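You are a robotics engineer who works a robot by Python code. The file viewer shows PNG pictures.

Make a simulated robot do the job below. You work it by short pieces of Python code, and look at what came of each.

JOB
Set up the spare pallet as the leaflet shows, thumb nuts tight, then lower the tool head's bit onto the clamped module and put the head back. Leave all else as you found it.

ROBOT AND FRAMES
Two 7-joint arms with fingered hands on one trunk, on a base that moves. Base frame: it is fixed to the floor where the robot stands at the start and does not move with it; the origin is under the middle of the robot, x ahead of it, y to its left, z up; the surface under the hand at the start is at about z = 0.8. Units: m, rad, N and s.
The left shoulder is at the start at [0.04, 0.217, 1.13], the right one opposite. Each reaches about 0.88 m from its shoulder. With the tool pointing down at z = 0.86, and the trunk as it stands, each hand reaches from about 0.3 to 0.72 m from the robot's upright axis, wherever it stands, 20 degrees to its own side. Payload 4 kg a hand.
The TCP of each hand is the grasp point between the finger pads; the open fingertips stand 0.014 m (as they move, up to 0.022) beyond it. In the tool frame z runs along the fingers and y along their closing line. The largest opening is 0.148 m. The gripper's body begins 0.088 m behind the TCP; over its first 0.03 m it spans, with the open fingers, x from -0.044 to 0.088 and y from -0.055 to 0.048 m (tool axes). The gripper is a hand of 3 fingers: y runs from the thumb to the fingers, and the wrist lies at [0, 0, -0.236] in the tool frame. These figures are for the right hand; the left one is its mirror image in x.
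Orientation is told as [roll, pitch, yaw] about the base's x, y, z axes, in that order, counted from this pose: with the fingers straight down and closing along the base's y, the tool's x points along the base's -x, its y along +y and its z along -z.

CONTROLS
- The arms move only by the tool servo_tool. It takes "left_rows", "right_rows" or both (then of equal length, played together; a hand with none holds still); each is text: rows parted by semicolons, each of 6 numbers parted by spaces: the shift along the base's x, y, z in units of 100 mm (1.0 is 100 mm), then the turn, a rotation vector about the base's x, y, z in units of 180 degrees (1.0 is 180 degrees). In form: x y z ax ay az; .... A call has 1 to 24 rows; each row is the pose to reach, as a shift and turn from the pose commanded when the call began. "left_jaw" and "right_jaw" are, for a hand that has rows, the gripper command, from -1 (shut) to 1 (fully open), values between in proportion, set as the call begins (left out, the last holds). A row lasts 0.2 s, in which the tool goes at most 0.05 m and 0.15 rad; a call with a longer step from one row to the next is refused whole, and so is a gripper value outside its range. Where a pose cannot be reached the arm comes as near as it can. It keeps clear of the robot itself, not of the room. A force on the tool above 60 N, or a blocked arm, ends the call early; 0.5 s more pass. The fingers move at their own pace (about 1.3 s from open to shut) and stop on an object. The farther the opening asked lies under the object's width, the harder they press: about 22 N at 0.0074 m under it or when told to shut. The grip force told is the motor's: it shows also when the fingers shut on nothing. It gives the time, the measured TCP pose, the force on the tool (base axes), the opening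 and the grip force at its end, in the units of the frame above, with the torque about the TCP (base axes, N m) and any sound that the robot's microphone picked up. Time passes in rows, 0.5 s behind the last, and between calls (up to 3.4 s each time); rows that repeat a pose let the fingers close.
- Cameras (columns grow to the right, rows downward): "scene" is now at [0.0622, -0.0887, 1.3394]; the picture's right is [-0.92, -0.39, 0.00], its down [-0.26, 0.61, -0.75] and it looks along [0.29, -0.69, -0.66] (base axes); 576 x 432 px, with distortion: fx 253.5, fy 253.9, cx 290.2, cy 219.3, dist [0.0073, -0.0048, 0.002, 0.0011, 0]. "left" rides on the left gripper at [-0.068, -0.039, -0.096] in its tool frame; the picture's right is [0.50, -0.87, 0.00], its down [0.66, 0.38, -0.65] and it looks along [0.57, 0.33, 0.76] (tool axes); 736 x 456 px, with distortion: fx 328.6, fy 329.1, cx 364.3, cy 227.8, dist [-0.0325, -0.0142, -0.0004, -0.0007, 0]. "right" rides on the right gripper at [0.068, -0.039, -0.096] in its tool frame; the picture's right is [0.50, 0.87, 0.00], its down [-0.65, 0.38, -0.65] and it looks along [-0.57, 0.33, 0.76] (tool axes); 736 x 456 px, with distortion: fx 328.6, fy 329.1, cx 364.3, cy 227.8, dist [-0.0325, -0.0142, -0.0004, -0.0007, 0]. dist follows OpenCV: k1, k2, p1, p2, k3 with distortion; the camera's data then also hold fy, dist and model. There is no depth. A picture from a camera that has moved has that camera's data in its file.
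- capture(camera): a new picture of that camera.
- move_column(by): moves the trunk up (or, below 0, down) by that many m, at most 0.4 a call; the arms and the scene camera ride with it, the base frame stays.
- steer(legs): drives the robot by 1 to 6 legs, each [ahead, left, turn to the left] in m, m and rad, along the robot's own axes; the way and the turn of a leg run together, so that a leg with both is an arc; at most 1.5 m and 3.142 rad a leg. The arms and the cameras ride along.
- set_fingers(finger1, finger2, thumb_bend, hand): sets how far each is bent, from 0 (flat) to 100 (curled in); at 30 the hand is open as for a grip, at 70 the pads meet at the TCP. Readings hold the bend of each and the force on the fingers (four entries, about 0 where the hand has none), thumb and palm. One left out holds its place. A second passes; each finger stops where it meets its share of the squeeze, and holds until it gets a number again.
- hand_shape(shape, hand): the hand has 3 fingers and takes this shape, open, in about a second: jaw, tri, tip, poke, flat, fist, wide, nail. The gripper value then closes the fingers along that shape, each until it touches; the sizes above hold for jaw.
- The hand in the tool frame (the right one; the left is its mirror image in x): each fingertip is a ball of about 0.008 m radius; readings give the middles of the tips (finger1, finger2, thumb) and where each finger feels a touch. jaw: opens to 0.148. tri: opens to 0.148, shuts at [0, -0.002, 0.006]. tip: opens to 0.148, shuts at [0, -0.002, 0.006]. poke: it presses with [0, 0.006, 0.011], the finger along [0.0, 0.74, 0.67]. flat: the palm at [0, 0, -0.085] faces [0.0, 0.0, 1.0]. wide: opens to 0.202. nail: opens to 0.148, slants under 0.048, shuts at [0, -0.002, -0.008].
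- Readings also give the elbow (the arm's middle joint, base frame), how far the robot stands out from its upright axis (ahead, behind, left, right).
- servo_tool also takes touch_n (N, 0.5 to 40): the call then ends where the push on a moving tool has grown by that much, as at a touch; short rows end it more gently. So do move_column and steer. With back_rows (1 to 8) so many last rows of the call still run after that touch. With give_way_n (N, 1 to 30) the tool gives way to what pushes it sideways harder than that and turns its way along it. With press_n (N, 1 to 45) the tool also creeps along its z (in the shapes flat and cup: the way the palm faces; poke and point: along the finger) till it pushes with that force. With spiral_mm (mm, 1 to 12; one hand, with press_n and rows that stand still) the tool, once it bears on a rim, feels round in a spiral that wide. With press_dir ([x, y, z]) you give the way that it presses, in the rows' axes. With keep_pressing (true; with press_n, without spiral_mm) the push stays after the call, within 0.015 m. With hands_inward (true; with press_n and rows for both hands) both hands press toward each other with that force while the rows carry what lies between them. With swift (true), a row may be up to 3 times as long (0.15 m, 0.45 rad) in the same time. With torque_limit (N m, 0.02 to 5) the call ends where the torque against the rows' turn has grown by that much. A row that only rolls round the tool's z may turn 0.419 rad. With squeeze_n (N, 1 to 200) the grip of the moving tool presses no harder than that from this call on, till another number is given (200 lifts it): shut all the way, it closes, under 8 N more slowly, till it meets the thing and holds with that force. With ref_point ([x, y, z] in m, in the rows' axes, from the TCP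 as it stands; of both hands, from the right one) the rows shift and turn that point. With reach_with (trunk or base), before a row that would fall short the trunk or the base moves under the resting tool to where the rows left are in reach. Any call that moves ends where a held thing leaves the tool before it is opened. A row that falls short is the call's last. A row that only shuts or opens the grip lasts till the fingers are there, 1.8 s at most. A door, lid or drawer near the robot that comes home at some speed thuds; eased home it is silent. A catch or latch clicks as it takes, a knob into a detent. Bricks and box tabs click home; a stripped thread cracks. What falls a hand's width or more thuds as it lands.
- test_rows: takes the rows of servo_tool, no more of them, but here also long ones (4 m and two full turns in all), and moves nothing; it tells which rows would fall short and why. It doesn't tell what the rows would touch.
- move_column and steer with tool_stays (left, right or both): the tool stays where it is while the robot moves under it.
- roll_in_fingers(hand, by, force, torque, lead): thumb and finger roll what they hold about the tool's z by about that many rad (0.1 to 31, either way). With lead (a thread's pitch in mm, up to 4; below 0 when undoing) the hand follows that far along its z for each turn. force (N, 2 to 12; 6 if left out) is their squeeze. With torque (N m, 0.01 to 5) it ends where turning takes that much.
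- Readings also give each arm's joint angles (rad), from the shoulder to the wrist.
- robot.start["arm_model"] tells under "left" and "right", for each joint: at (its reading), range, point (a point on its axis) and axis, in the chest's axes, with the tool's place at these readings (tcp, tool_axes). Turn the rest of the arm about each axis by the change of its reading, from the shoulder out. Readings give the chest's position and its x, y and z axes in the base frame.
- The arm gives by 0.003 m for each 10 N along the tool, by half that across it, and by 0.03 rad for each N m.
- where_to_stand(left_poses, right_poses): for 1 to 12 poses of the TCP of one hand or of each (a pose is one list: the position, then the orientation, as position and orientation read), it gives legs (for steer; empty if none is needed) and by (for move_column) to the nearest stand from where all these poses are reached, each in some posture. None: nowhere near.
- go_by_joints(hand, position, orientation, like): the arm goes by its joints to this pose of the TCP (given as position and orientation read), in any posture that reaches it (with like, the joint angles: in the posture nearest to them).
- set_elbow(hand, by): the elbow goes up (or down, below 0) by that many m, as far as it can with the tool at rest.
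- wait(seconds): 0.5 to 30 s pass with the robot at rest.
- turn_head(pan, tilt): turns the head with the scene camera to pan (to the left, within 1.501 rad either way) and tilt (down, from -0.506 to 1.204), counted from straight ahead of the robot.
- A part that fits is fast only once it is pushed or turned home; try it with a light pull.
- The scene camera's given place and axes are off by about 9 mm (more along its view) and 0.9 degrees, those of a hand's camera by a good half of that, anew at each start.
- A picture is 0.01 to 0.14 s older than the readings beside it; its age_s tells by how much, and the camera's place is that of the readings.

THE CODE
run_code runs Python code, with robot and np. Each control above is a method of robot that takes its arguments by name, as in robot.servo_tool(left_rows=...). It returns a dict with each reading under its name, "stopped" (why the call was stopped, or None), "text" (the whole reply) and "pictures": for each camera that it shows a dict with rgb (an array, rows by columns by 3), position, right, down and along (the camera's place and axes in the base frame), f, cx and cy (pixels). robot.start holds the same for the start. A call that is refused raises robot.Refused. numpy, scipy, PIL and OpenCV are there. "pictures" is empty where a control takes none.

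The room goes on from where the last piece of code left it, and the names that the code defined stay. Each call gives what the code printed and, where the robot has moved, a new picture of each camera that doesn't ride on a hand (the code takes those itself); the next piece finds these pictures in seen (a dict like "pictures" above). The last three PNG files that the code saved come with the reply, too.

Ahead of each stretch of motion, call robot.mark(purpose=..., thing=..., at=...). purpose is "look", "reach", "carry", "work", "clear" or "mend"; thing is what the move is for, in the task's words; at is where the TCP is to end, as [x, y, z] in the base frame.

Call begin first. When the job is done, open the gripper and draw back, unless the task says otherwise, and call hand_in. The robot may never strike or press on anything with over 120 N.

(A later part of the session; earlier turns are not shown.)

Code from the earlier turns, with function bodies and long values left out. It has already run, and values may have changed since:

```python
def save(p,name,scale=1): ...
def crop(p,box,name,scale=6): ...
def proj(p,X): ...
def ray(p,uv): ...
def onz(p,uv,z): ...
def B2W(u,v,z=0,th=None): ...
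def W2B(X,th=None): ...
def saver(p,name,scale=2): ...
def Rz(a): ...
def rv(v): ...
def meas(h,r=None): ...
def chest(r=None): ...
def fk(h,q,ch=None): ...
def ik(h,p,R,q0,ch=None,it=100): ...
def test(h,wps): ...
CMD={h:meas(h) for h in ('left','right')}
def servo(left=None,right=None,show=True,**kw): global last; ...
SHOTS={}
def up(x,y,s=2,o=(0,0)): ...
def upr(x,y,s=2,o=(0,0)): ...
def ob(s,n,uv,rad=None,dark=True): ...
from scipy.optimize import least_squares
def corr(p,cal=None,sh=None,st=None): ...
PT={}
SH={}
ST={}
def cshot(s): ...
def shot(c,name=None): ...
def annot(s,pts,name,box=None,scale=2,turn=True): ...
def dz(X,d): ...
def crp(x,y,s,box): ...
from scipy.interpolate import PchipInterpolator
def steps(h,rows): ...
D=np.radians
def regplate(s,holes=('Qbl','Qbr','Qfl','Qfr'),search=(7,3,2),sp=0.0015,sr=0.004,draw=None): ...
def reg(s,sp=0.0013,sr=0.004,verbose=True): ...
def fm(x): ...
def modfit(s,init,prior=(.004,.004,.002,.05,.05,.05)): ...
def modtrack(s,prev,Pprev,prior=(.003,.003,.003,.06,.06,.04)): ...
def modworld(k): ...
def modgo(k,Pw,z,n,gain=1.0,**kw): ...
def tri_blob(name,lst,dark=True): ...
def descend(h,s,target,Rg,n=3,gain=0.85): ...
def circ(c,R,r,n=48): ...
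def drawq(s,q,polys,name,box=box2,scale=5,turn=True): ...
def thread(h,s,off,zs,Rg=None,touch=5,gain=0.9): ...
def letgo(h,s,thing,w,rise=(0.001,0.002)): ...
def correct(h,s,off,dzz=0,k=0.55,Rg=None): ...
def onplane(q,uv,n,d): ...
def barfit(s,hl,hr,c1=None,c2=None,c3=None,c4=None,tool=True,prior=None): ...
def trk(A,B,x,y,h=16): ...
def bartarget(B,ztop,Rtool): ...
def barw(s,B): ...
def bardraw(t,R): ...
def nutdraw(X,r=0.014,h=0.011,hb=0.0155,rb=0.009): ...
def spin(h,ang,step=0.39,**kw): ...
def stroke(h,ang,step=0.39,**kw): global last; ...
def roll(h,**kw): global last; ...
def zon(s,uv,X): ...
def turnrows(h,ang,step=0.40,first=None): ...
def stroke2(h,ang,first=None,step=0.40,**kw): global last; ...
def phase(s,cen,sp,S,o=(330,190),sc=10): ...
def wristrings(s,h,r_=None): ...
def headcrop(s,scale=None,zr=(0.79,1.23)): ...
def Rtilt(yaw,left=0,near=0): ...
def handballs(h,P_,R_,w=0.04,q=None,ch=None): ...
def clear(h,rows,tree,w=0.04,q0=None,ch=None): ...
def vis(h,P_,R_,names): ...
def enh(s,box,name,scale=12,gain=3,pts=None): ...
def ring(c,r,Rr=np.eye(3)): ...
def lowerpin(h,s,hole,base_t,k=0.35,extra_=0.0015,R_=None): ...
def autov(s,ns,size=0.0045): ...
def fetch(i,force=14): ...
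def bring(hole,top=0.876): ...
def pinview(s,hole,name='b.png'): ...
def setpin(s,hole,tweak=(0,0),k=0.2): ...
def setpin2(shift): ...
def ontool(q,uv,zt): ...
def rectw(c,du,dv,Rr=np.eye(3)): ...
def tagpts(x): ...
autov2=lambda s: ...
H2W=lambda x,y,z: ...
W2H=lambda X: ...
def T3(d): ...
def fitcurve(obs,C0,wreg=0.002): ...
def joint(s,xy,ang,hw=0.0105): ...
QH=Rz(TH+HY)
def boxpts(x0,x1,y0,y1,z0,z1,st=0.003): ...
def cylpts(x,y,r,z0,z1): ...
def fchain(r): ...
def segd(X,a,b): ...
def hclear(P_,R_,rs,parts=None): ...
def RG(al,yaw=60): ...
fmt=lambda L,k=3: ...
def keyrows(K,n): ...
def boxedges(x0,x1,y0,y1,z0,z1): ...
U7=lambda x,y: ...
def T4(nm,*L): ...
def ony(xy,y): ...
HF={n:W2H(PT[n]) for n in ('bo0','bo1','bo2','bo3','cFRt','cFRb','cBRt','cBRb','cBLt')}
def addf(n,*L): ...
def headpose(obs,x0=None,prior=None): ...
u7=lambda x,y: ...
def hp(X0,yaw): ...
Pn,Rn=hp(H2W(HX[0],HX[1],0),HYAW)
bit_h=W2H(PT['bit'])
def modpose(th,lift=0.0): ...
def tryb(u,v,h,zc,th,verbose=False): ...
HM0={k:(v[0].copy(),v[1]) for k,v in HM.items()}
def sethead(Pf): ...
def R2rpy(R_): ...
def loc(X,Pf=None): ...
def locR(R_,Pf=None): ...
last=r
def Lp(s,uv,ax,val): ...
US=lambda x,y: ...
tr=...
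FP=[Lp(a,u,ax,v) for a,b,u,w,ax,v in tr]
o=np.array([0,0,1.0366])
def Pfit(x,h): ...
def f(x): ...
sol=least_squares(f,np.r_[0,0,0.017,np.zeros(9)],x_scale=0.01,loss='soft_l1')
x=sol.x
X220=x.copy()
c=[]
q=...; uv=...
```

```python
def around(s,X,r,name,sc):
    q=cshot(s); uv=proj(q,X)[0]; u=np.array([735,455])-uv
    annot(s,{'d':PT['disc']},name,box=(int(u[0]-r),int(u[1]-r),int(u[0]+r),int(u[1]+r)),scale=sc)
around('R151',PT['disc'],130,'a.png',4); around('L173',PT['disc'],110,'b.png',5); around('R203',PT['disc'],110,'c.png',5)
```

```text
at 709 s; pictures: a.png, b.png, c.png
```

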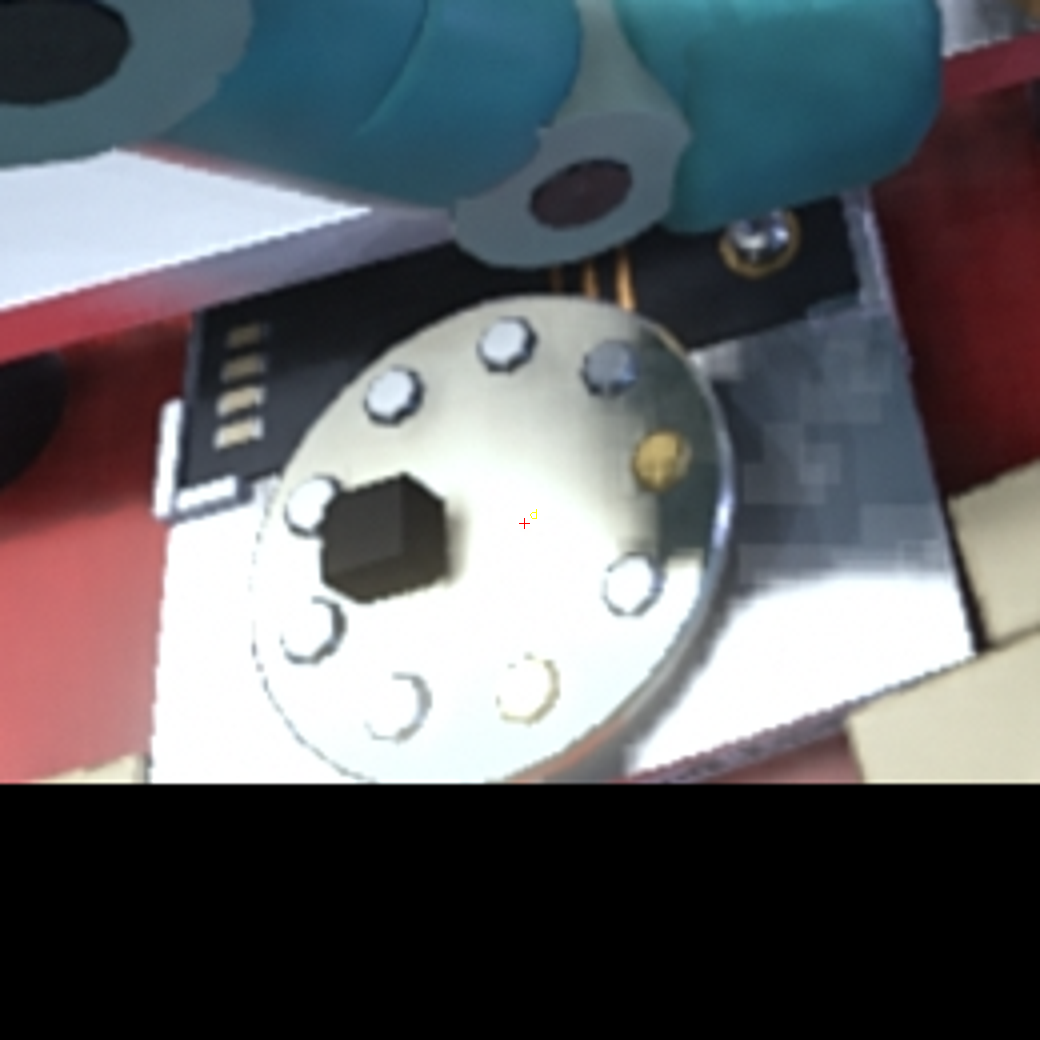

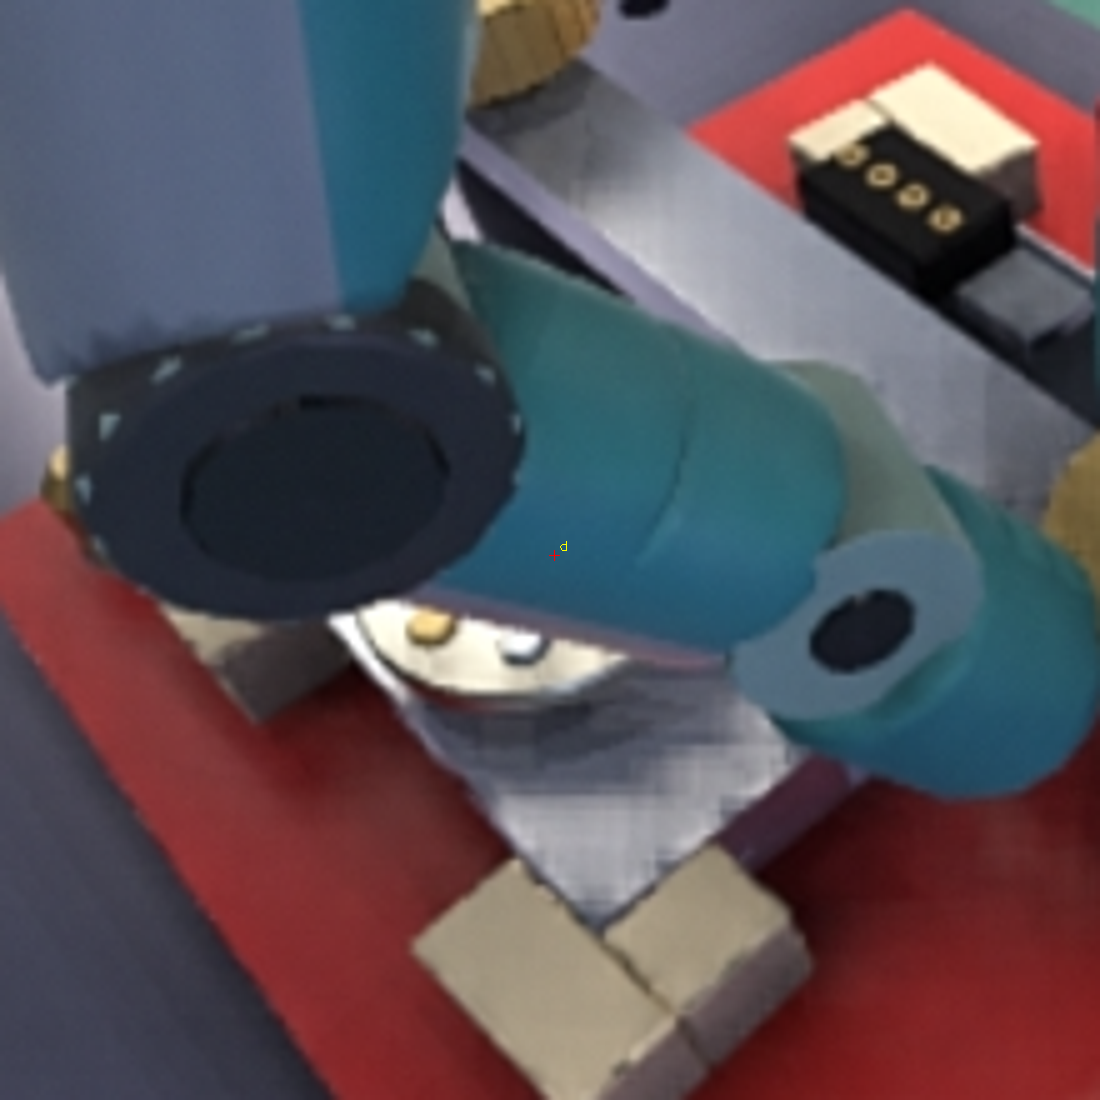

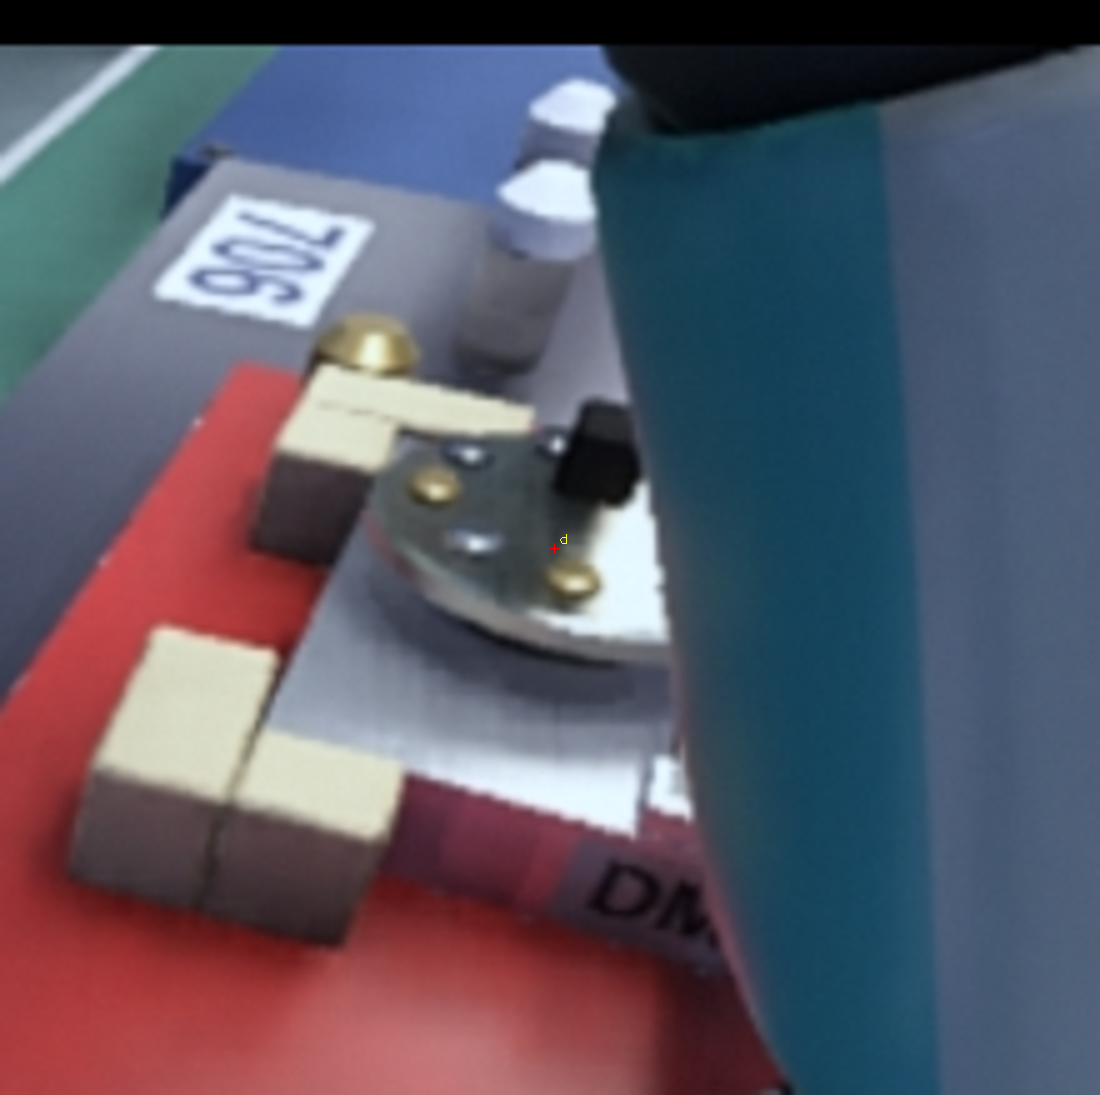

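```python
oG=np.array([0,0,1.0366])
G0=Pfit(X220,oG); PC0,RC0=CMD['right'][0].copy(),CMD['right'][1].copy()
o_=Pn(0,0,0); An=np.array([Pn(1,0,0)-o_,Pn(0,1,0)-o_,Pn(0,0,1)-o_]).T
psi0=11.3+np.degrees(X220[5])
print(W2B(G0),W2B(PC0),np.degrees(np.arctan2(*(QH.T@An[:,0])[1::-1])))
def handat(G,psi,rho,pit):
    Q=Rz(D(psi-psi0))@rv(An[:,0]*D(rho))@rv(An[:,1]*D(pit))
    return (G+Q@(PC0-G0),Q@RC0)
def krows(K,n,ease=0.75,wt=0.0):
    P_=np.array([k[0] for k in K]); A_=np.array([k[1:] for k in K],float)
    d=np.r_[0,np.cumsum(np.linalg.norm(np.diff(P_,axis=0),axis=1)+wt)]; f=PchipInterpolator(d,P_); g=PchipInterpolator(d,A_); st=[]
    for s in np.linspace(0,1,n+1)[1:]:
        e=((1-ease)*s+ease*(3*s*s-2*s**3))*d[-1]; st.append((f(e),*g(e)))
    return [handat(*k) for k in st],st
TGT=B2W(0.598,-0.166,0.8565)
def Gmod(psi,lift): return dz(TGT-Rz(D(psi))@QH@(bit_h-oG),lift)
RHO,PIT=4.5,-0.8
g0=W2B(G0)
K=[(G0,psi0,0,0),(B2W(g0[0]-0.004,g0[1],1.095),psi0,2,-0.4),(B2W(0.79,-0.50,1.122),15,RHO,PIT),(B2W(0.66,-0.40,1.125),27,RHO,PIT),(B2W(0.56,-0.265,1.122),38,RHO,PIT),(Gmod(40,0.04),40,RHO,PIT)]
rows,st=krows(K,24,wt=0.02)
for (G,ps,rh,pi_),(p,R) in zip(st,rows):
    Pf,_=hp(G-oG,D(ps))
    print(np.round(W2B(G),3),round(ps,1),'bit',np.round(W2B(Pf(*bit_h)),3),'box',np.round(W2B(Pf(-0.085,0.065,0.9))[:2],3),'wrist',np.round(W2B(p-0.236*R[:,2]),3))
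print(steps('right',rows)); print(test('right',rows))
```

```text
[ 0.846  -0.5118  1.052 ] [ 0.8499 -0.5289  1.0587] 11.300000000000002
[ 0.846 -0.512  1.059] 11.9 bit [ 0.933 -0.509  0.846] box [ 0.75  -0.465] wrist [ 0.894 -0.761  1.073]
[ 0.845 -0.512  1.069] 11.9 bit [ 0.933 -0.509  0.856] box [ 0.749 -0.465] wrist [ 0.894 -0.761  1.081]
[ 0.844 -0.512  1.081] 11.9 bit [ 0.932 -0.509  0.868] box [ 0.748 -0.465] wrist [ 0.892 -0.761  1.091]
[ 0.843 -0.512  1.093] 11.9 bit [ 0.93  -0.509  0.88 ] box [ 0.746 -0.465] wrist [ 0.891 -0.761  1.1  ]
[ 0.836 -0.511  1.104] 12.2 bit [ 0.923 -0.508  0.89 ] box [ 0.739 -0.465] wrist [ 0.885 -0.76   1.107]
[ 0.817 -0.508  1.115] 13.2 bit [ 0.904 -0.503  0.901] box [ 0.72  -0.463] wrist [ 0.871 -0.756  1.113]
[ 0.794 -0.502  1.122] 14.7 bit [ 0.881 -0.494  0.908] box [ 0.696 -0.459] wrist [ 0.854 -0.748  1.117]
[ 0.773 -0.492  1.123] 16.3 bit [ 0.86  -0.482  0.909] box [ 0.674 -0.453] wrist [ 0.84  -0.737  1.118]
[ 0.75  -0.478  1.124] 18.2 bit [ 0.837 -0.465  0.91 ] box [ 0.649 -0.442] wrist [ 0.825 -0.72   1.119]
[ 0.725 -0.46   1.124] 20.5 bit [ 0.811 -0.444  0.911] box [ 0.623 -0.428] wrist [ 0.81  -0.699  1.119]
[ 0.7   -0.439  1.125] 22.9 bit [ 0.785 -0.419  0.911] box [ 0.596 -0.411] wrist [ 0.795 -0.674  1.12 ]
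[ 0.676 -0.417  1.125] 25.3 bit [ 0.76  -0.393  0.912] box [ 0.571 -0.393] wrist [ 0.78  -0.648  1.12 ]
[ 0.655 -0.394  1.125] 27.6 bit [ 0.738 -0.368  0.912] box [ 0.55  -0.375] wrist [ 0.768 -0.621  1.12 ]
[ 0.635 -0.371  1.125] 29.8 bit [ 0.718 -0.341  0.912] box [ 0.529 -0.356] wrist [ 0.758 -0.593  1.12 ]
[ 0.617 -0.346  1.125] 32.1 bit [ 0.698 -0.313  0.911] box [ 0.51  -0.335] wrist [ 0.748 -0.564  1.119]
[ 0.6   -0.322  1.124] 34.1 bit [ 0.679 -0.286  0.911] box [ 0.493 -0.315] wrist [ 0.738 -0.535  1.119]
[ 0.584 -0.3    1.123] 35.9 bit [ 0.662 -0.261  0.91 ] box [ 0.477 -0.296] wrist [ 0.729 -0.508  1.118]
[ 0.57  -0.279  1.123] 37.3 bit [ 0.647 -0.239  0.909] box [ 0.463 -0.278] wrist [ 0.72  -0.484  1.118]
[ 0.557 -0.261  1.122] 38.2 bit [ 0.634 -0.22   0.908] box [ 0.45  -0.262] wrist [ 0.711 -0.463  1.117]
[ 0.547 -0.246  1.12 ] 38.8 bit [ 0.623 -0.204  0.906] box [ 0.44  -0.248] wrist [ 0.702 -0.446  1.115]
[ 0.538 -0.233  1.117] 39.3 bit [ 0.614 -0.19   0.903] box [ 0.431 -0.236] wrist [ 0.695 -0.432  1.112]
[ 0.531 -0.223  1.114] 39.7 bit [ 0.607 -0.179  0.9  ] box [ 0.424 -0.226] wrist [ 0.69  -0.421  1.109]
[ 0.526 -0.215  1.111] 39.9 bit [ 0.601 -0.171  0.898] box [ 0.419 -0.219] wrist [ 0.685 -0.413  1.106]
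[ 0.522 -0.21   1.11 ] 40.0 bit [ 0.598 -0.166  0.897] box [ 0.416 -0.214] wrist [ 0.682 -0.407  1.105]
(np.float64(0.03246196154647525), np.float64(0.042347911574853514))
every row is in reach
right fingertips at the last pose, as now bent (base frame): [[0.408, -0.406, 1.102], [0.388, -0.413, 1.101], [0.4, -0.412, 1.154]]
at 709 s; pictures: scene
```

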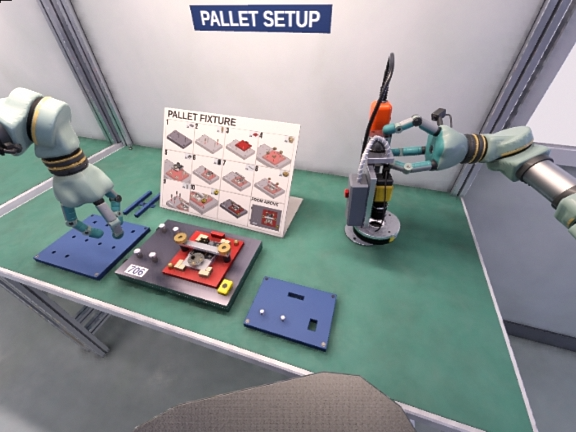

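```python
ql=np.array(last['left_joint angles']); pts=fk('left',ql,chest())[2]; print(np.round([W2B(p) for p in pts],3))
segs=[(pts[1],pts[3]),(pts[3],pts[5]),(pts[5],meas('left')[0])]
Hpts=np.vstack([W2H(X) if np.ndim(X)==1 else np.array([W2H(x_) for x_ in X]) for X,_ in HM0.values()]+[np.array([[-0.085,0.065,0.9],[-0.085,0.065,0.99],[-0.12,-0.02,0.87],[-0.035,0.065,0.9],bit_h])])
print(Hpts.min(0),Hpts.max(0))
lf=[B2W(0.772+(z-0.8)*0.554,v,z) for z in np.linspace(0.8,1.067,15) for v in np.linspace(-0.32,0.05,20)]; lf=np.array(lf)
for (G,ps,rh,pi_) in st[::3]+[st[-1]]:
    Pf,_=hp(G-oG,D(ps)); X=np.array([Pf(*h) for h in Hpts])
    print(np.round([segd(X,a,b).min() for a,b in segs],3),'leaflet %.3f'%np.linalg.norm(X[:,None]-lf[None],axis=2).min())
q=np.array(last['right_joint angles'])
for p_,r_ in rows[1::3]+[rows[-1]]:
    q,e=ik('right',p_,r_,q,chest()); print(np.round(q,2),np.round(W2B(fk('right',q,chest())[2][3]),2))
print(last['right_bend'],last['right_fingertips'])
```

```text
[[ 0.144 -0.375  1.113]
 [ 0.111 -0.313  1.113]
 [ 0.158 -0.217  1.136]
 [ 0.295 -0.004  1.183]
 [ 0.385  0.024  1.183]
 [ 0.573  0.022  1.165]
 [ 0.573  0.021  1.11 ]]
[-0.12   -0.04    0.8233] [0.111  0.065  1.2081]
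[0.641 0.54  0.516] leaflet 0.140
[0.632 0.53  0.515] leaflet 0.146
[0.582 0.505 0.495] leaflet 0.156
[0.503 0.461 0.442] leaflet 0.125
[0.414 0.389 0.374] leaflet 0.097
[0.337 0.301 0.299] leaflet 0.135
[0.277 0.221 0.221] leaflet 0.173
[0.242 0.174 0.174] leaflet 0.193
[0.231 0.159 0.159] leaflet 0.199
[ 1.19  1.03 -0.97  1.1  -0.81  1.53 -1.86] [ 0.64 -0.86  1.05]
[ 1.21  1.06 -0.95  1.16 -0.77  1.48 -1.8 ] [ 0.63 -0.87  1.06]
[ 1.15  1.13 -0.9   1.44 -0.66  1.31 -1.7 ] [ 0.62 -0.89  1.06]
[ 1.13  1.09 -0.91  1.68 -0.63  1.14 -1.58] [ 0.62 -0.88  1.05]
[ 1.18  0.95 -0.97  1.8  -0.66  0.99 -1.47] [ 0.65 -0.84  1.04]
[ 1.24  0.75 -1.05  1.8  -0.71  0.9  -1.39] [ 0.67 -0.77  1.03]
[ 1.27  0.6  -1.11  1.77 -0.74  0.81 -1.34] [ 0.67 -0.71  1.03]
[ 1.28  0.52 -1.15  1.75 -0.76  0.76 -1.33] [ 0.67 -0.68  1.03]
[ 1.28  0.51 -1.15  1.74 -0.76  0.75 -1.32] [ 0.67 -0.68  1.03]
[65.0, 64.0, 55.0] [[0.009, 0.0128, 0.0096], [-0.0111, 0.013, 0.0082], [-0.0006, -0.0384, 0.0079]]
at 709 s; pictures: none, as the robot has not moved
```

```python
robot.mark(purpose='carry',thing='tool head',at=[float(v) for v in rows[-1][0]])
r=servo(right=rows)
print(r['right_bend'],r['right_fingertips'],r.get('right_touch'))
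STATE=st[-1]
saver(shot('right','R221'),'a.png',2); save(shot('scene','S221'),'b.png',2.5); saver(shot('left','L221'),'c.png',2)
```

```text
right B=[ 0.536  -0.2231  1.1139] rpy=[-1.604  0.012 -2.461] F=[ -0.1   0.3 -19.9] M=[-0.21 -0.28  0.02] w=0.0385 g=17.3 ff=[14.4, 12.6, 0.1, 0.0, 8.1, 0.0] q=[ 1.3   0.52 -1.18  1.75 -0.72  0.74 -1.35]
  t=715.3 stopped=None right joints allow a turn about the tool's z of: [5.76, -1.92]
[65.0, 64.0, 55.0] [[0.0089, 0.014, 0.0081], [-0.0126, 0.0125, 0.0075], [-0.0006, -0.0384, 0.0079]] [[0.0094, 0.0096, 0.0094], [-0.013, 0.0087, 0.0076], [0.0, -0.0341, 0.0068]]
at 715 s; pictures: scene, a.png, b.png, c.png
```

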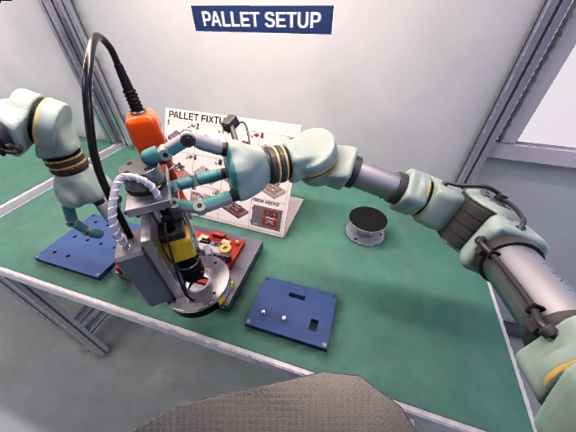

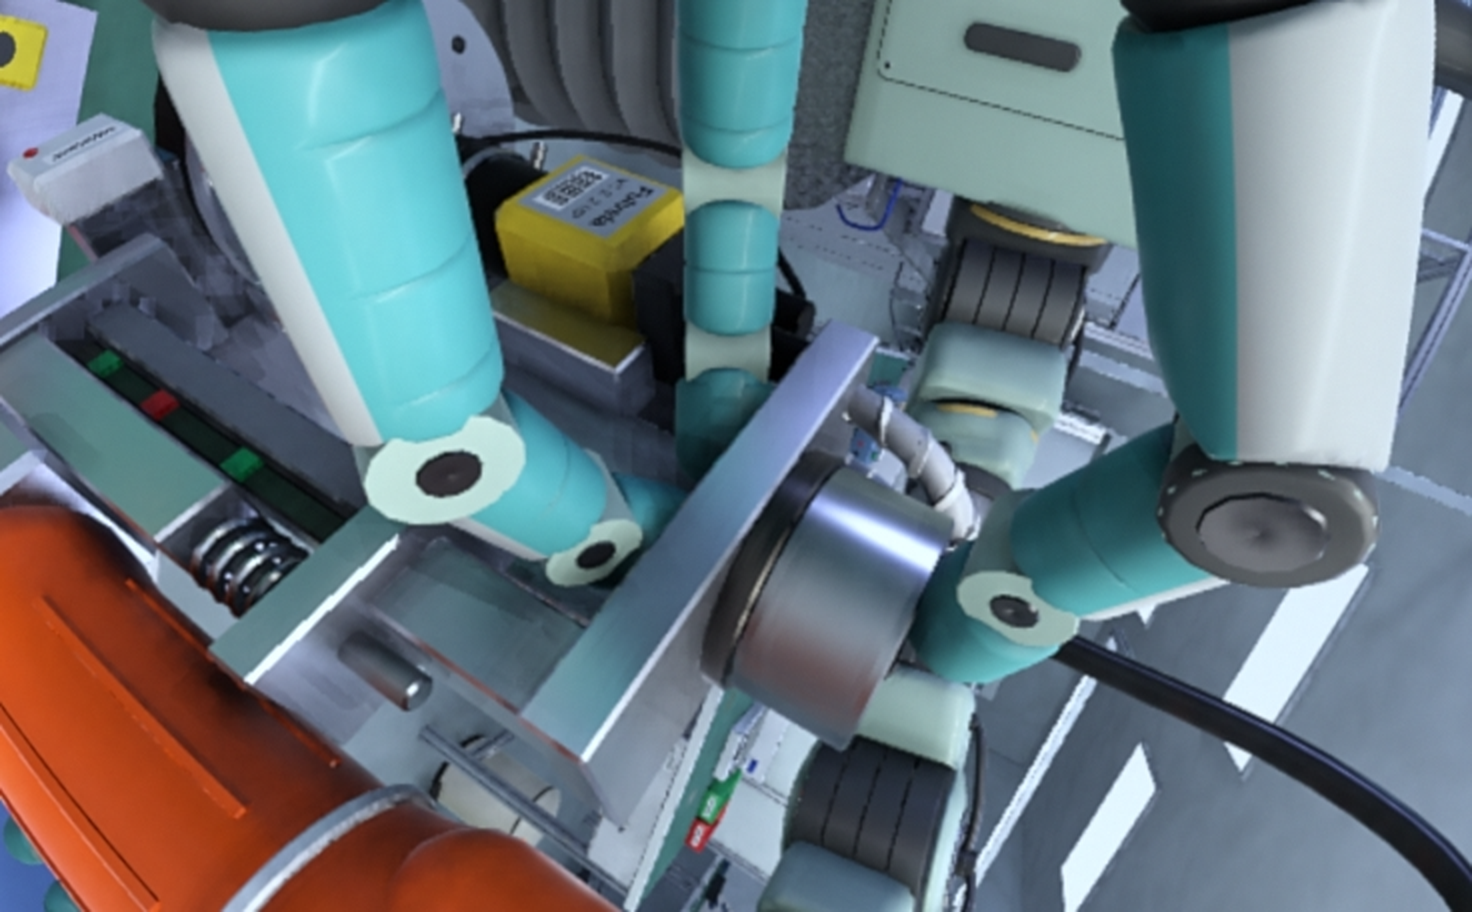

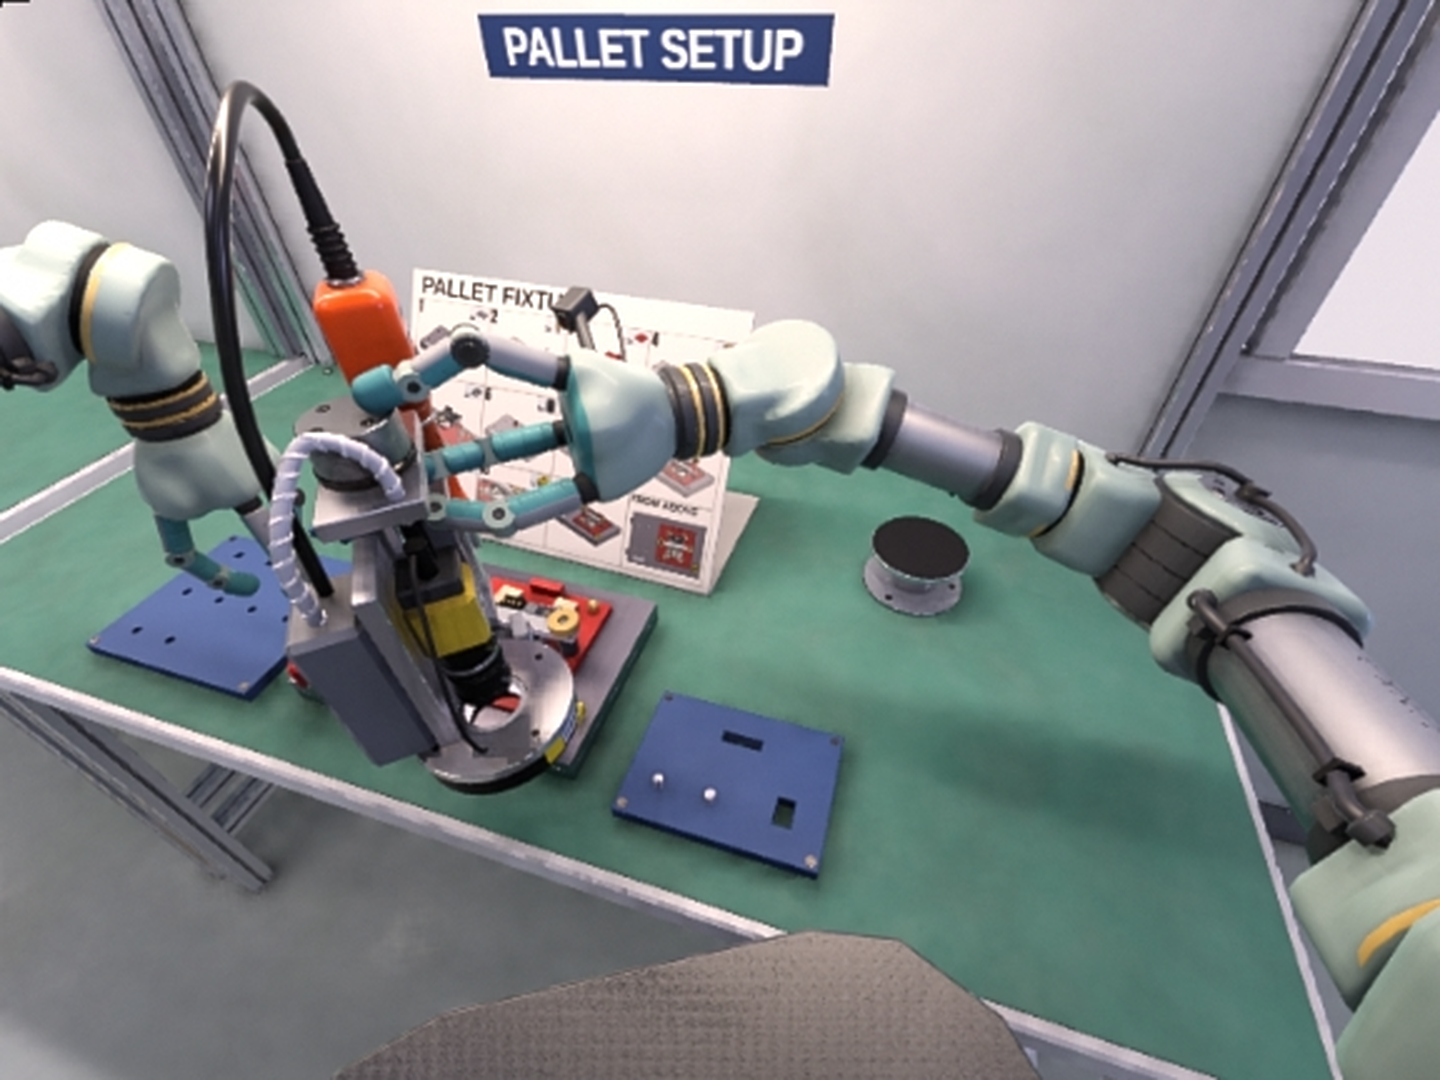

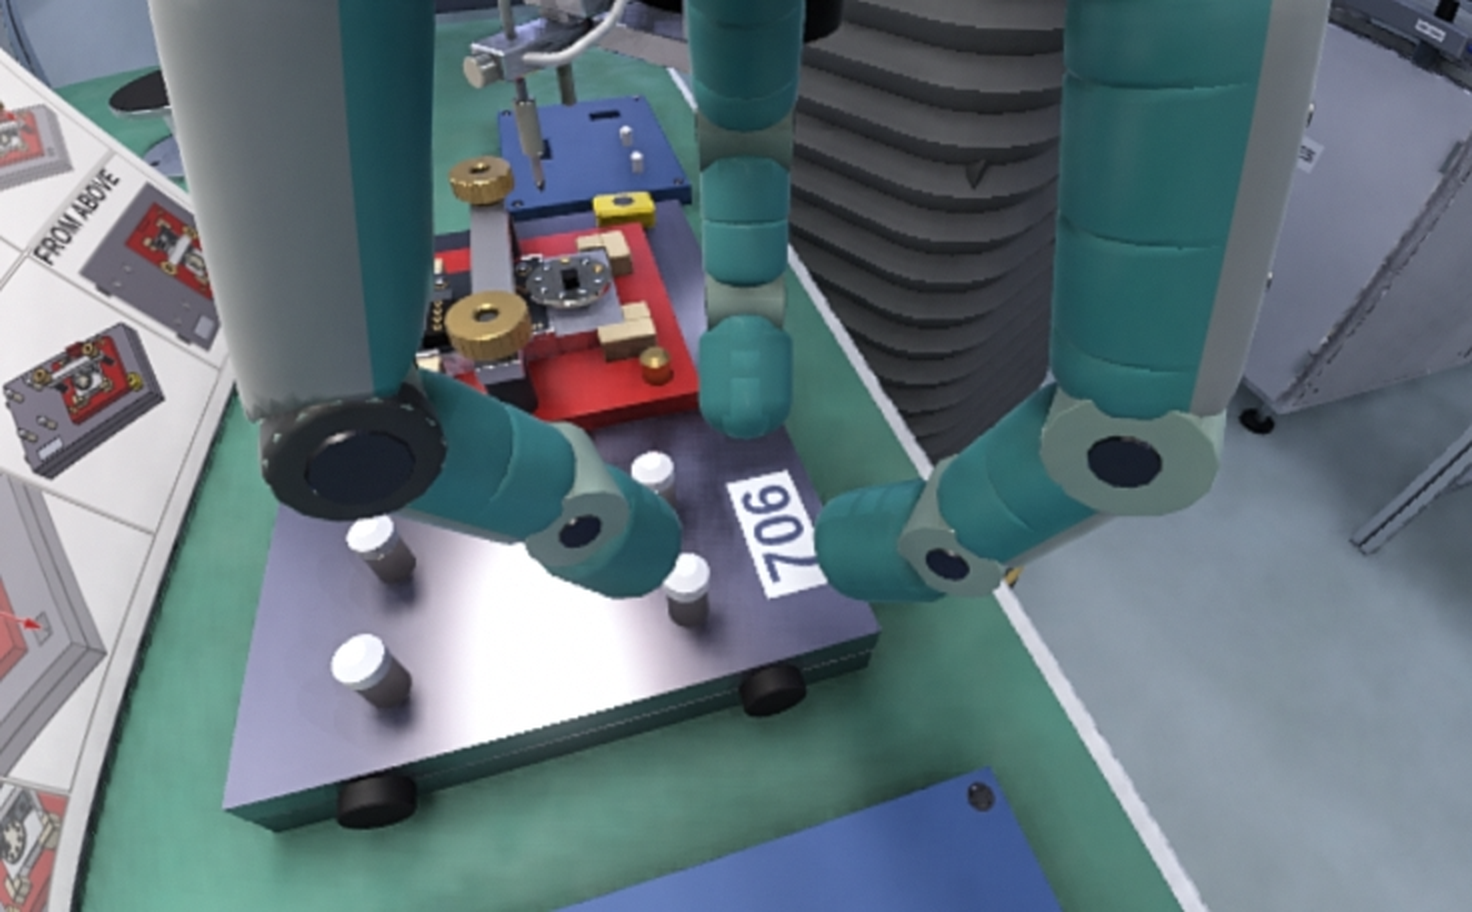

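```python
SH['L221']=SH['L220'].copy(); ob('L221','LfR',upr(981,797),11) if False else None
regplate('L221',sp=0.004,sr=0.008)
print('LfR check',(np.array([735,455])-proj(cshot('L221'),PT['LfR'])[0])*2)
print({k:np.round(proj(cshot('S220'),PT[k])[0]*2.5) for k in ('RbL','RbR','RfL','RfR','Tk1','Tk2','Tk3','LfL','LfR','FLc')})
Pf,_=hp(STATE[0]-oG,D(STATE[1]))
pts={n:Pf(*h) for n,h in HF.items()}; pts['bit']=Pf(*bit_h); pts['tgt']=TGT
annot('L221',pts,'a.png',box=(215,0,345,170),scale=7)
SH['S221']=SH['S220'].copy()
annot('S221',pts,'b.png',box=(70,90,260,330),scale=5.5,turn=False)
annot('S221',{k:PT[k] for k in ('RbL','RbR','RfL','RfR','Tk1','Tk2','Tk3','LfL','LfR','FLc')},'c.png',box=(230,190,400,360),scale=7,turn=False)
```

```text
L221 shift [-1.1 -0.3 -0.8  1.9 -3.3  0.1] edges [72, 0, 0, 0, 0] of 73 med 0.16 
LfR check [980.5176 800.7879]
{'RbL': array([666., 695.]), 'RbR': array([832., 739.]), 'RfL': array([619., 800.]), 'RfR': array([808., 858.]), 'Tk1': array([949., 583.]), 'Tk2': array([886., 594.]), 'Tk3': array([892., 549.]), 'LfL': array([ 91., 640.]), 'LfR': array([240., 685.]), 'FLc': array([959., 347.])}
at 715 s; pictures: a.png, b.png, c.png
```

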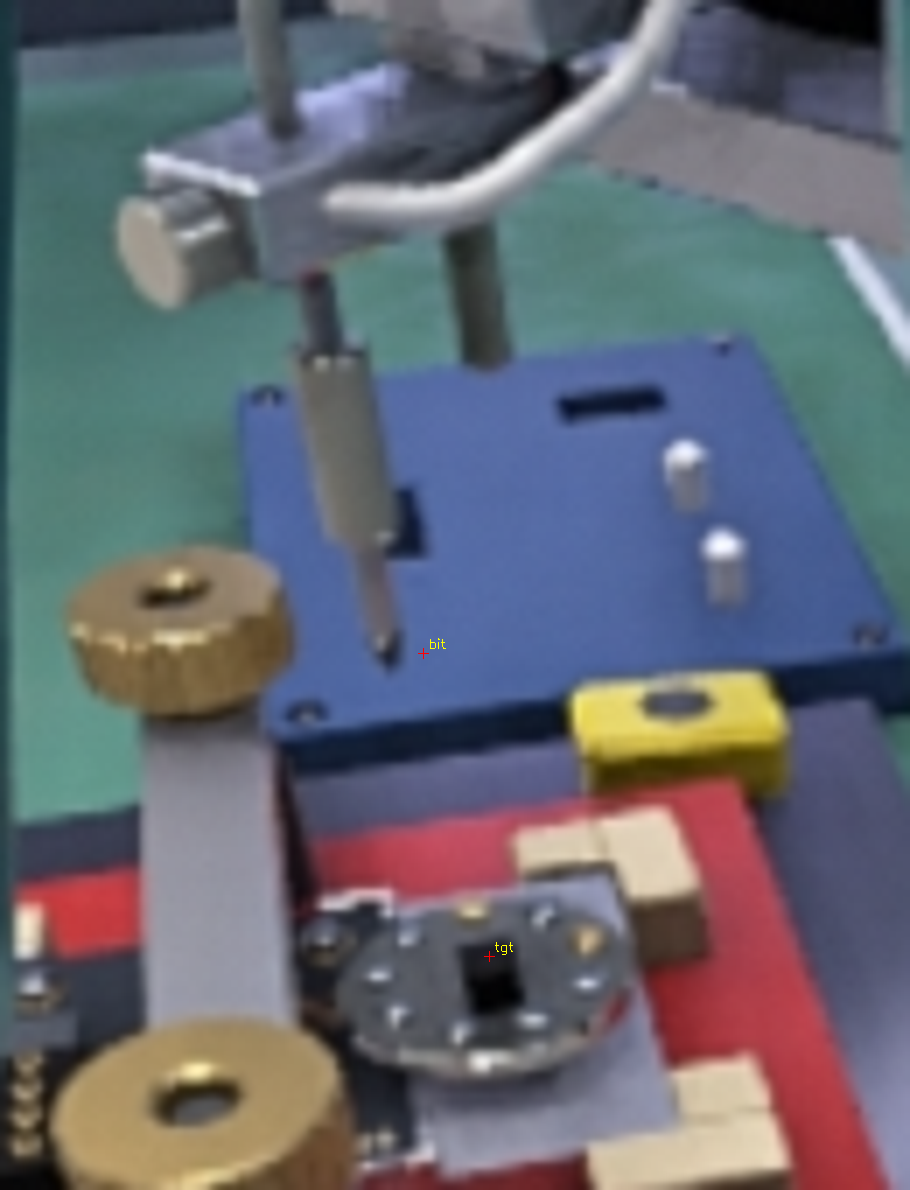

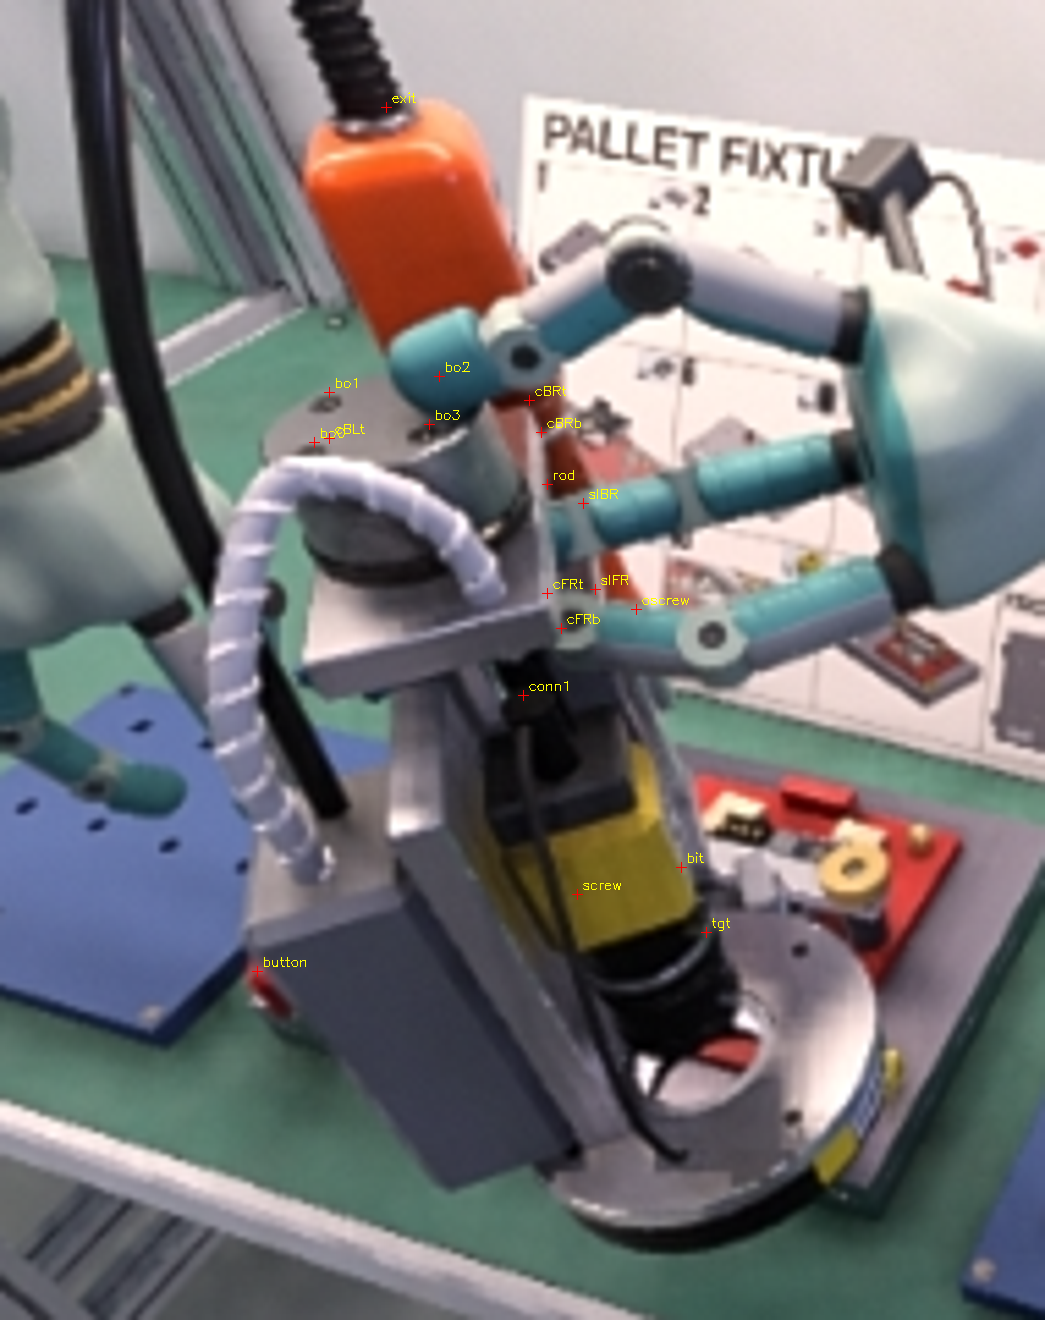

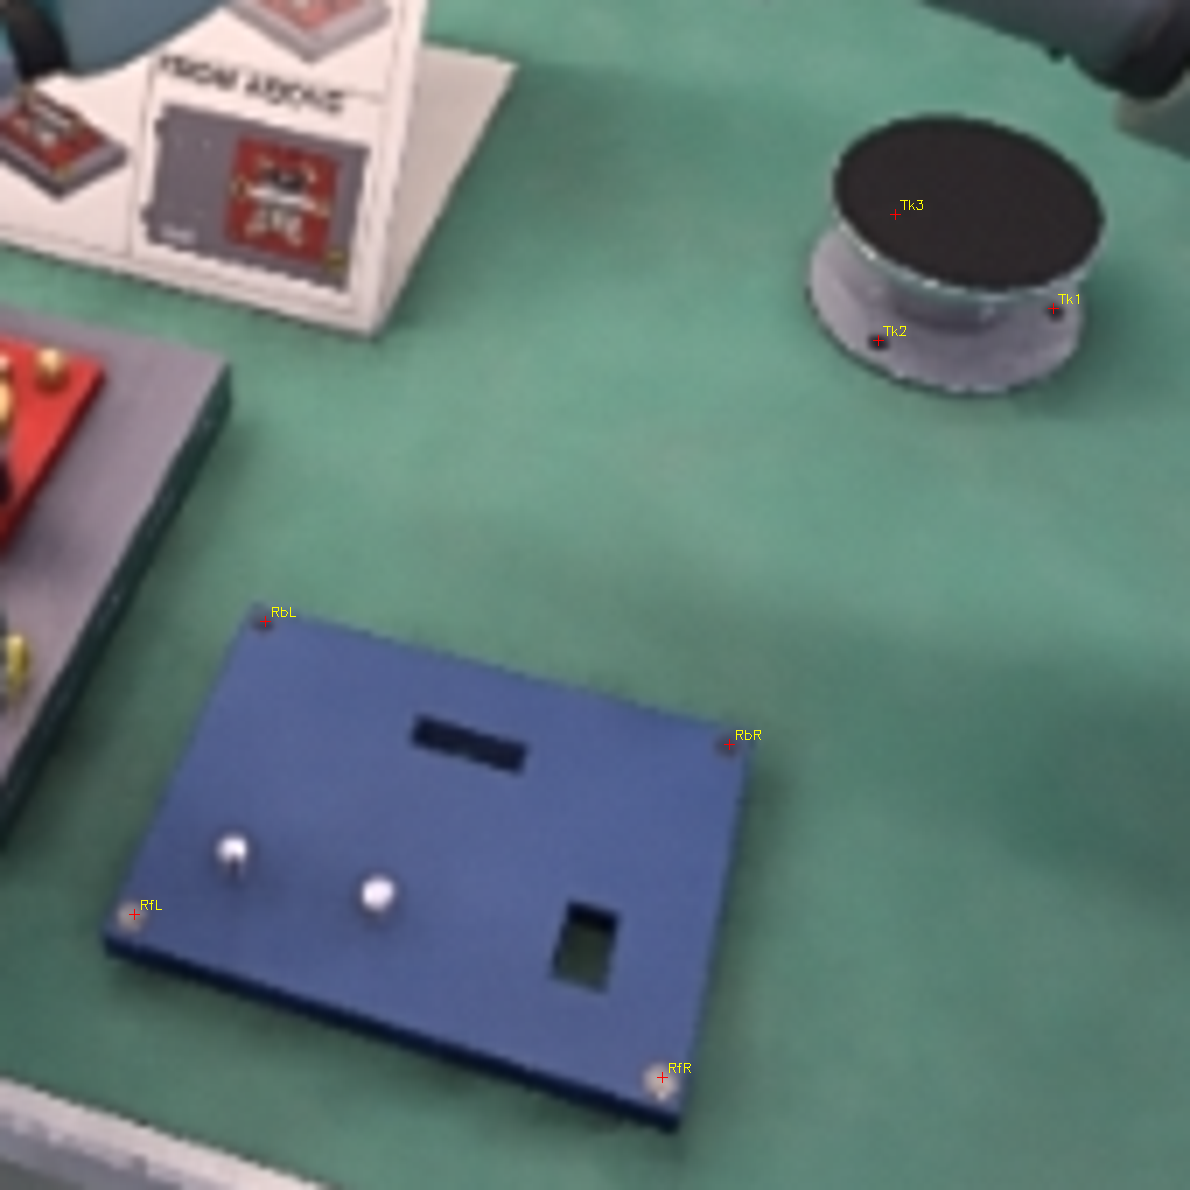

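```python
UC=lambda x,y:up(x,y,7,(230,190))
for n,xy in dict(RbL=(261,621),RbR=(726,745),RfL=(131,916),RfR=(660,1080),Tk1=(1055,311),Tk2=(878,342)).items(): ob('S221',n,UC(*xy))
UB=lambda x,y:up(x,y,5.5,(70,90))
ob('S221','LfR',UB(151,1016))
reg('S221',sp=0.004,sr=0.008)
def fitpose(obs,G,psi,rshot=None,rprior=None,sig={'R':1.3,'S':0.6,'L':0.6}):
    A=Rz(D(psi))@QH
    P=lambda x,h:G+x[:3]+A@rv(x[3:6])@(np.asarray(h)-oG)
    cams={s:cshot(s) for s,_,_ in obs if s!=rshot}
    def f(x):
        if rshot: p=SHOTS[rshot]; cams[rshot]=corr(p,None,rprior+x[6:12],ST.get(p['stand']))
        return np.r_[np.concatenate([(proj(cams[s],P(x,h))[0]-uv)/sig[s[0]] for s,h,uv in obs]),x[6:9]/0.003,x[9:12]/0.008]
    sol=least_squares(f,np.zeros(12),x_scale=0.01,loss='soft_l1'); x=sol.x
    print('G shift mm (bench)',np.round(W2B(x[:3])*1000,1),'rot deg',np.round(np.degrees(x[3:6]),2),'cam',np.round(x[6:]*1000,1)); print(np.round(sol.fun,1))
    print('bit',W2B(P(x,bit_h)),'foot',W2B(P(x,[0,0,0.86])))
    return x,(lambda h:P(x,h))
# re-anchor tracked features on the R220 fit
R221uv=[(879,342),(836,322),(582,758),(522,713),(622,828),(210,649),(458,45),(30,152),(416,690),(159,405),(636,263)]
obs=[('R221',FP[i],upr(*R221uv[i])) for i in range(11)]
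obs+=[('S221',HF['bo1'],UB(325,404)),('S221',HF['bo3'],UB(422,435)),('S221',FP[11],UB(374,122)),('S221',HF['cFRt'],UB(542,603)),('S221',FP[13],UB(800,950)),('S221',FP[14],UB(794,1118)),('S221',FP[17],UB(452,1190))]
obs+=[('L221',bit_h,crp(391,672,7,(215,0)))]
X221,P221=fitpose(obs,STATE[0],STATE[1],'R221',SH['R218']+X220[6:12])
q=cshot('L221'); d=ray(q,crp(391,672,7,(215,0)))
for v in (-0.16,-0.166,-0.172,-0.178): 
    o=W2B(q['position']); dd=W2B(d); print(o+dd*(v-o[1])/dd[1])
```

```text
S221 shift [-0.1 -2.  -0.9  3.4 -0.1  0.2] res {'RbL': [0.3, 0.3], 'RbR': [0.3, 0.2], 'RfL': [0.0, -0.1], 'RfR': [-0.1, -0.1], 'Tk1': [-0.2, -0.1], 'Tk2': [-0.1, -0.0], 'LfR': [-0.1, -0.2]}
G shift mm (bench) [ 0.2  1.2 -3.1] rot deg [-1.42 -0.33  0.49] cam [-0.  -0.2 -0.   1.2  4.2  9.8]
[ -0.6   3.3   0.6   2.7   0.3  -0.9   2.3  -0.8   0.7   0.8  -1.2   0.8  -0.1  -0.6   0.2  -0.5  -2.7  -0.5   0.6   1.1  -1.2  -1.3  -0.8   0.7  -0.    0.3
   1.7   1.4   0.3  -0.6  -0.1  -0.8   0.1  -1.7 -12.2   5.5   0.4   0.4  -0.   -0.1  -0.    0.2   0.5   1.2]
bit [ 0.6022 -0.1674  0.8943] foot [ 0.5263 -0.2114  0.9301]
[ 0.6019 -0.16    0.8976]
[ 0.602  -0.166   0.8948]
[ 0.6021 -0.172   0.8919]
[ 0.6022 -0.178   0.8891]
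at 715 s; pictures: none, as the robot has not moved
```

```python
bit0=P221(bit_h); corr_=TGT-bit0; corr_[2]=0
p0,Rc0=CMD['right']; PHOV=(p0.copy(),Rc0.copy())
ds=np.cumsum([0.003,0.005,0.005,0.005,0.005,0.004,0.003,0.002,0.002]+[0.0012]*10)
rows=[(dz(p0+corr_*min(1,(i+1)/5),-d_),Rc0) for i,d_ in enumerate(ds)]
print(steps('right',rows),ds[-1])
robot.mark(purpose='work',thing="tool head's bit onto the module",at=[float(v) for v in dz(p0+corr_,-0.038)])
r=servo(right=rows,touch_n=2.5)
print(r['right_bend'],r['right_fingertips'],r.get('right_touch'))
saver(shot('right','R222'),'a.png',2); save(shot('scene','S222'),'b.png',2.5); shot('left','L222')
SH['L222']=SH['L221'].copy(); regplate('L222',sp=0.004,sr=0.008)
annot('L222',{'tgt':TGT},'c.png',box=(215,20,345,190),scale=7)
```

```text
(np.float64(0.005078100300370882), np.float64(0.0)) 0.046
right B=[ 0.5318 -0.2222  1.0847] rpy=[-1.604  0.012 -2.461] F=[ -0.1  -1.5 -18.2] M=[-0.22 -0.29  0.  ] w=0.0385 g=17.1 ff=[13.9, 12.8, 0.0, 0.0, 8.3, 0.1] q=[ 1.24  0.52 -1.19  1.76 -0.74  0.74 -1.39]
  t=717.6 stopped=stopped in row 9 (right hand): the force on the tool changed by as much as was asked; the commanded pose now lies on the row's line, as far along as the tool got right joints allow a turn about the tool's z of: [5.934, -1.745] | stopped in row 9 (right hand): the force on the tool changed by as much as was asked; the commanded pose now lies on the row's line, as far along as the tool got
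[65.0, 64.0, 55.0] [[0.0089, 0.014, 0.0081], [-0.0126, 0.0125, 0.0075], [-0.0006, -0.0384, 0.0079]] [[0.009, 0.0085, 0.0084], [-0.0119, 0.0078, 0.0076], [0.0001, -0.0342, 0.0064]]
L222 shift [-0.5 -0.4 -1.   2.5  0.5 -1.4] edges [71, 0, 0, 0, 0] of 71 med 0.13
at 718 s; pictures: scene, a.png, b.png, c.png
```

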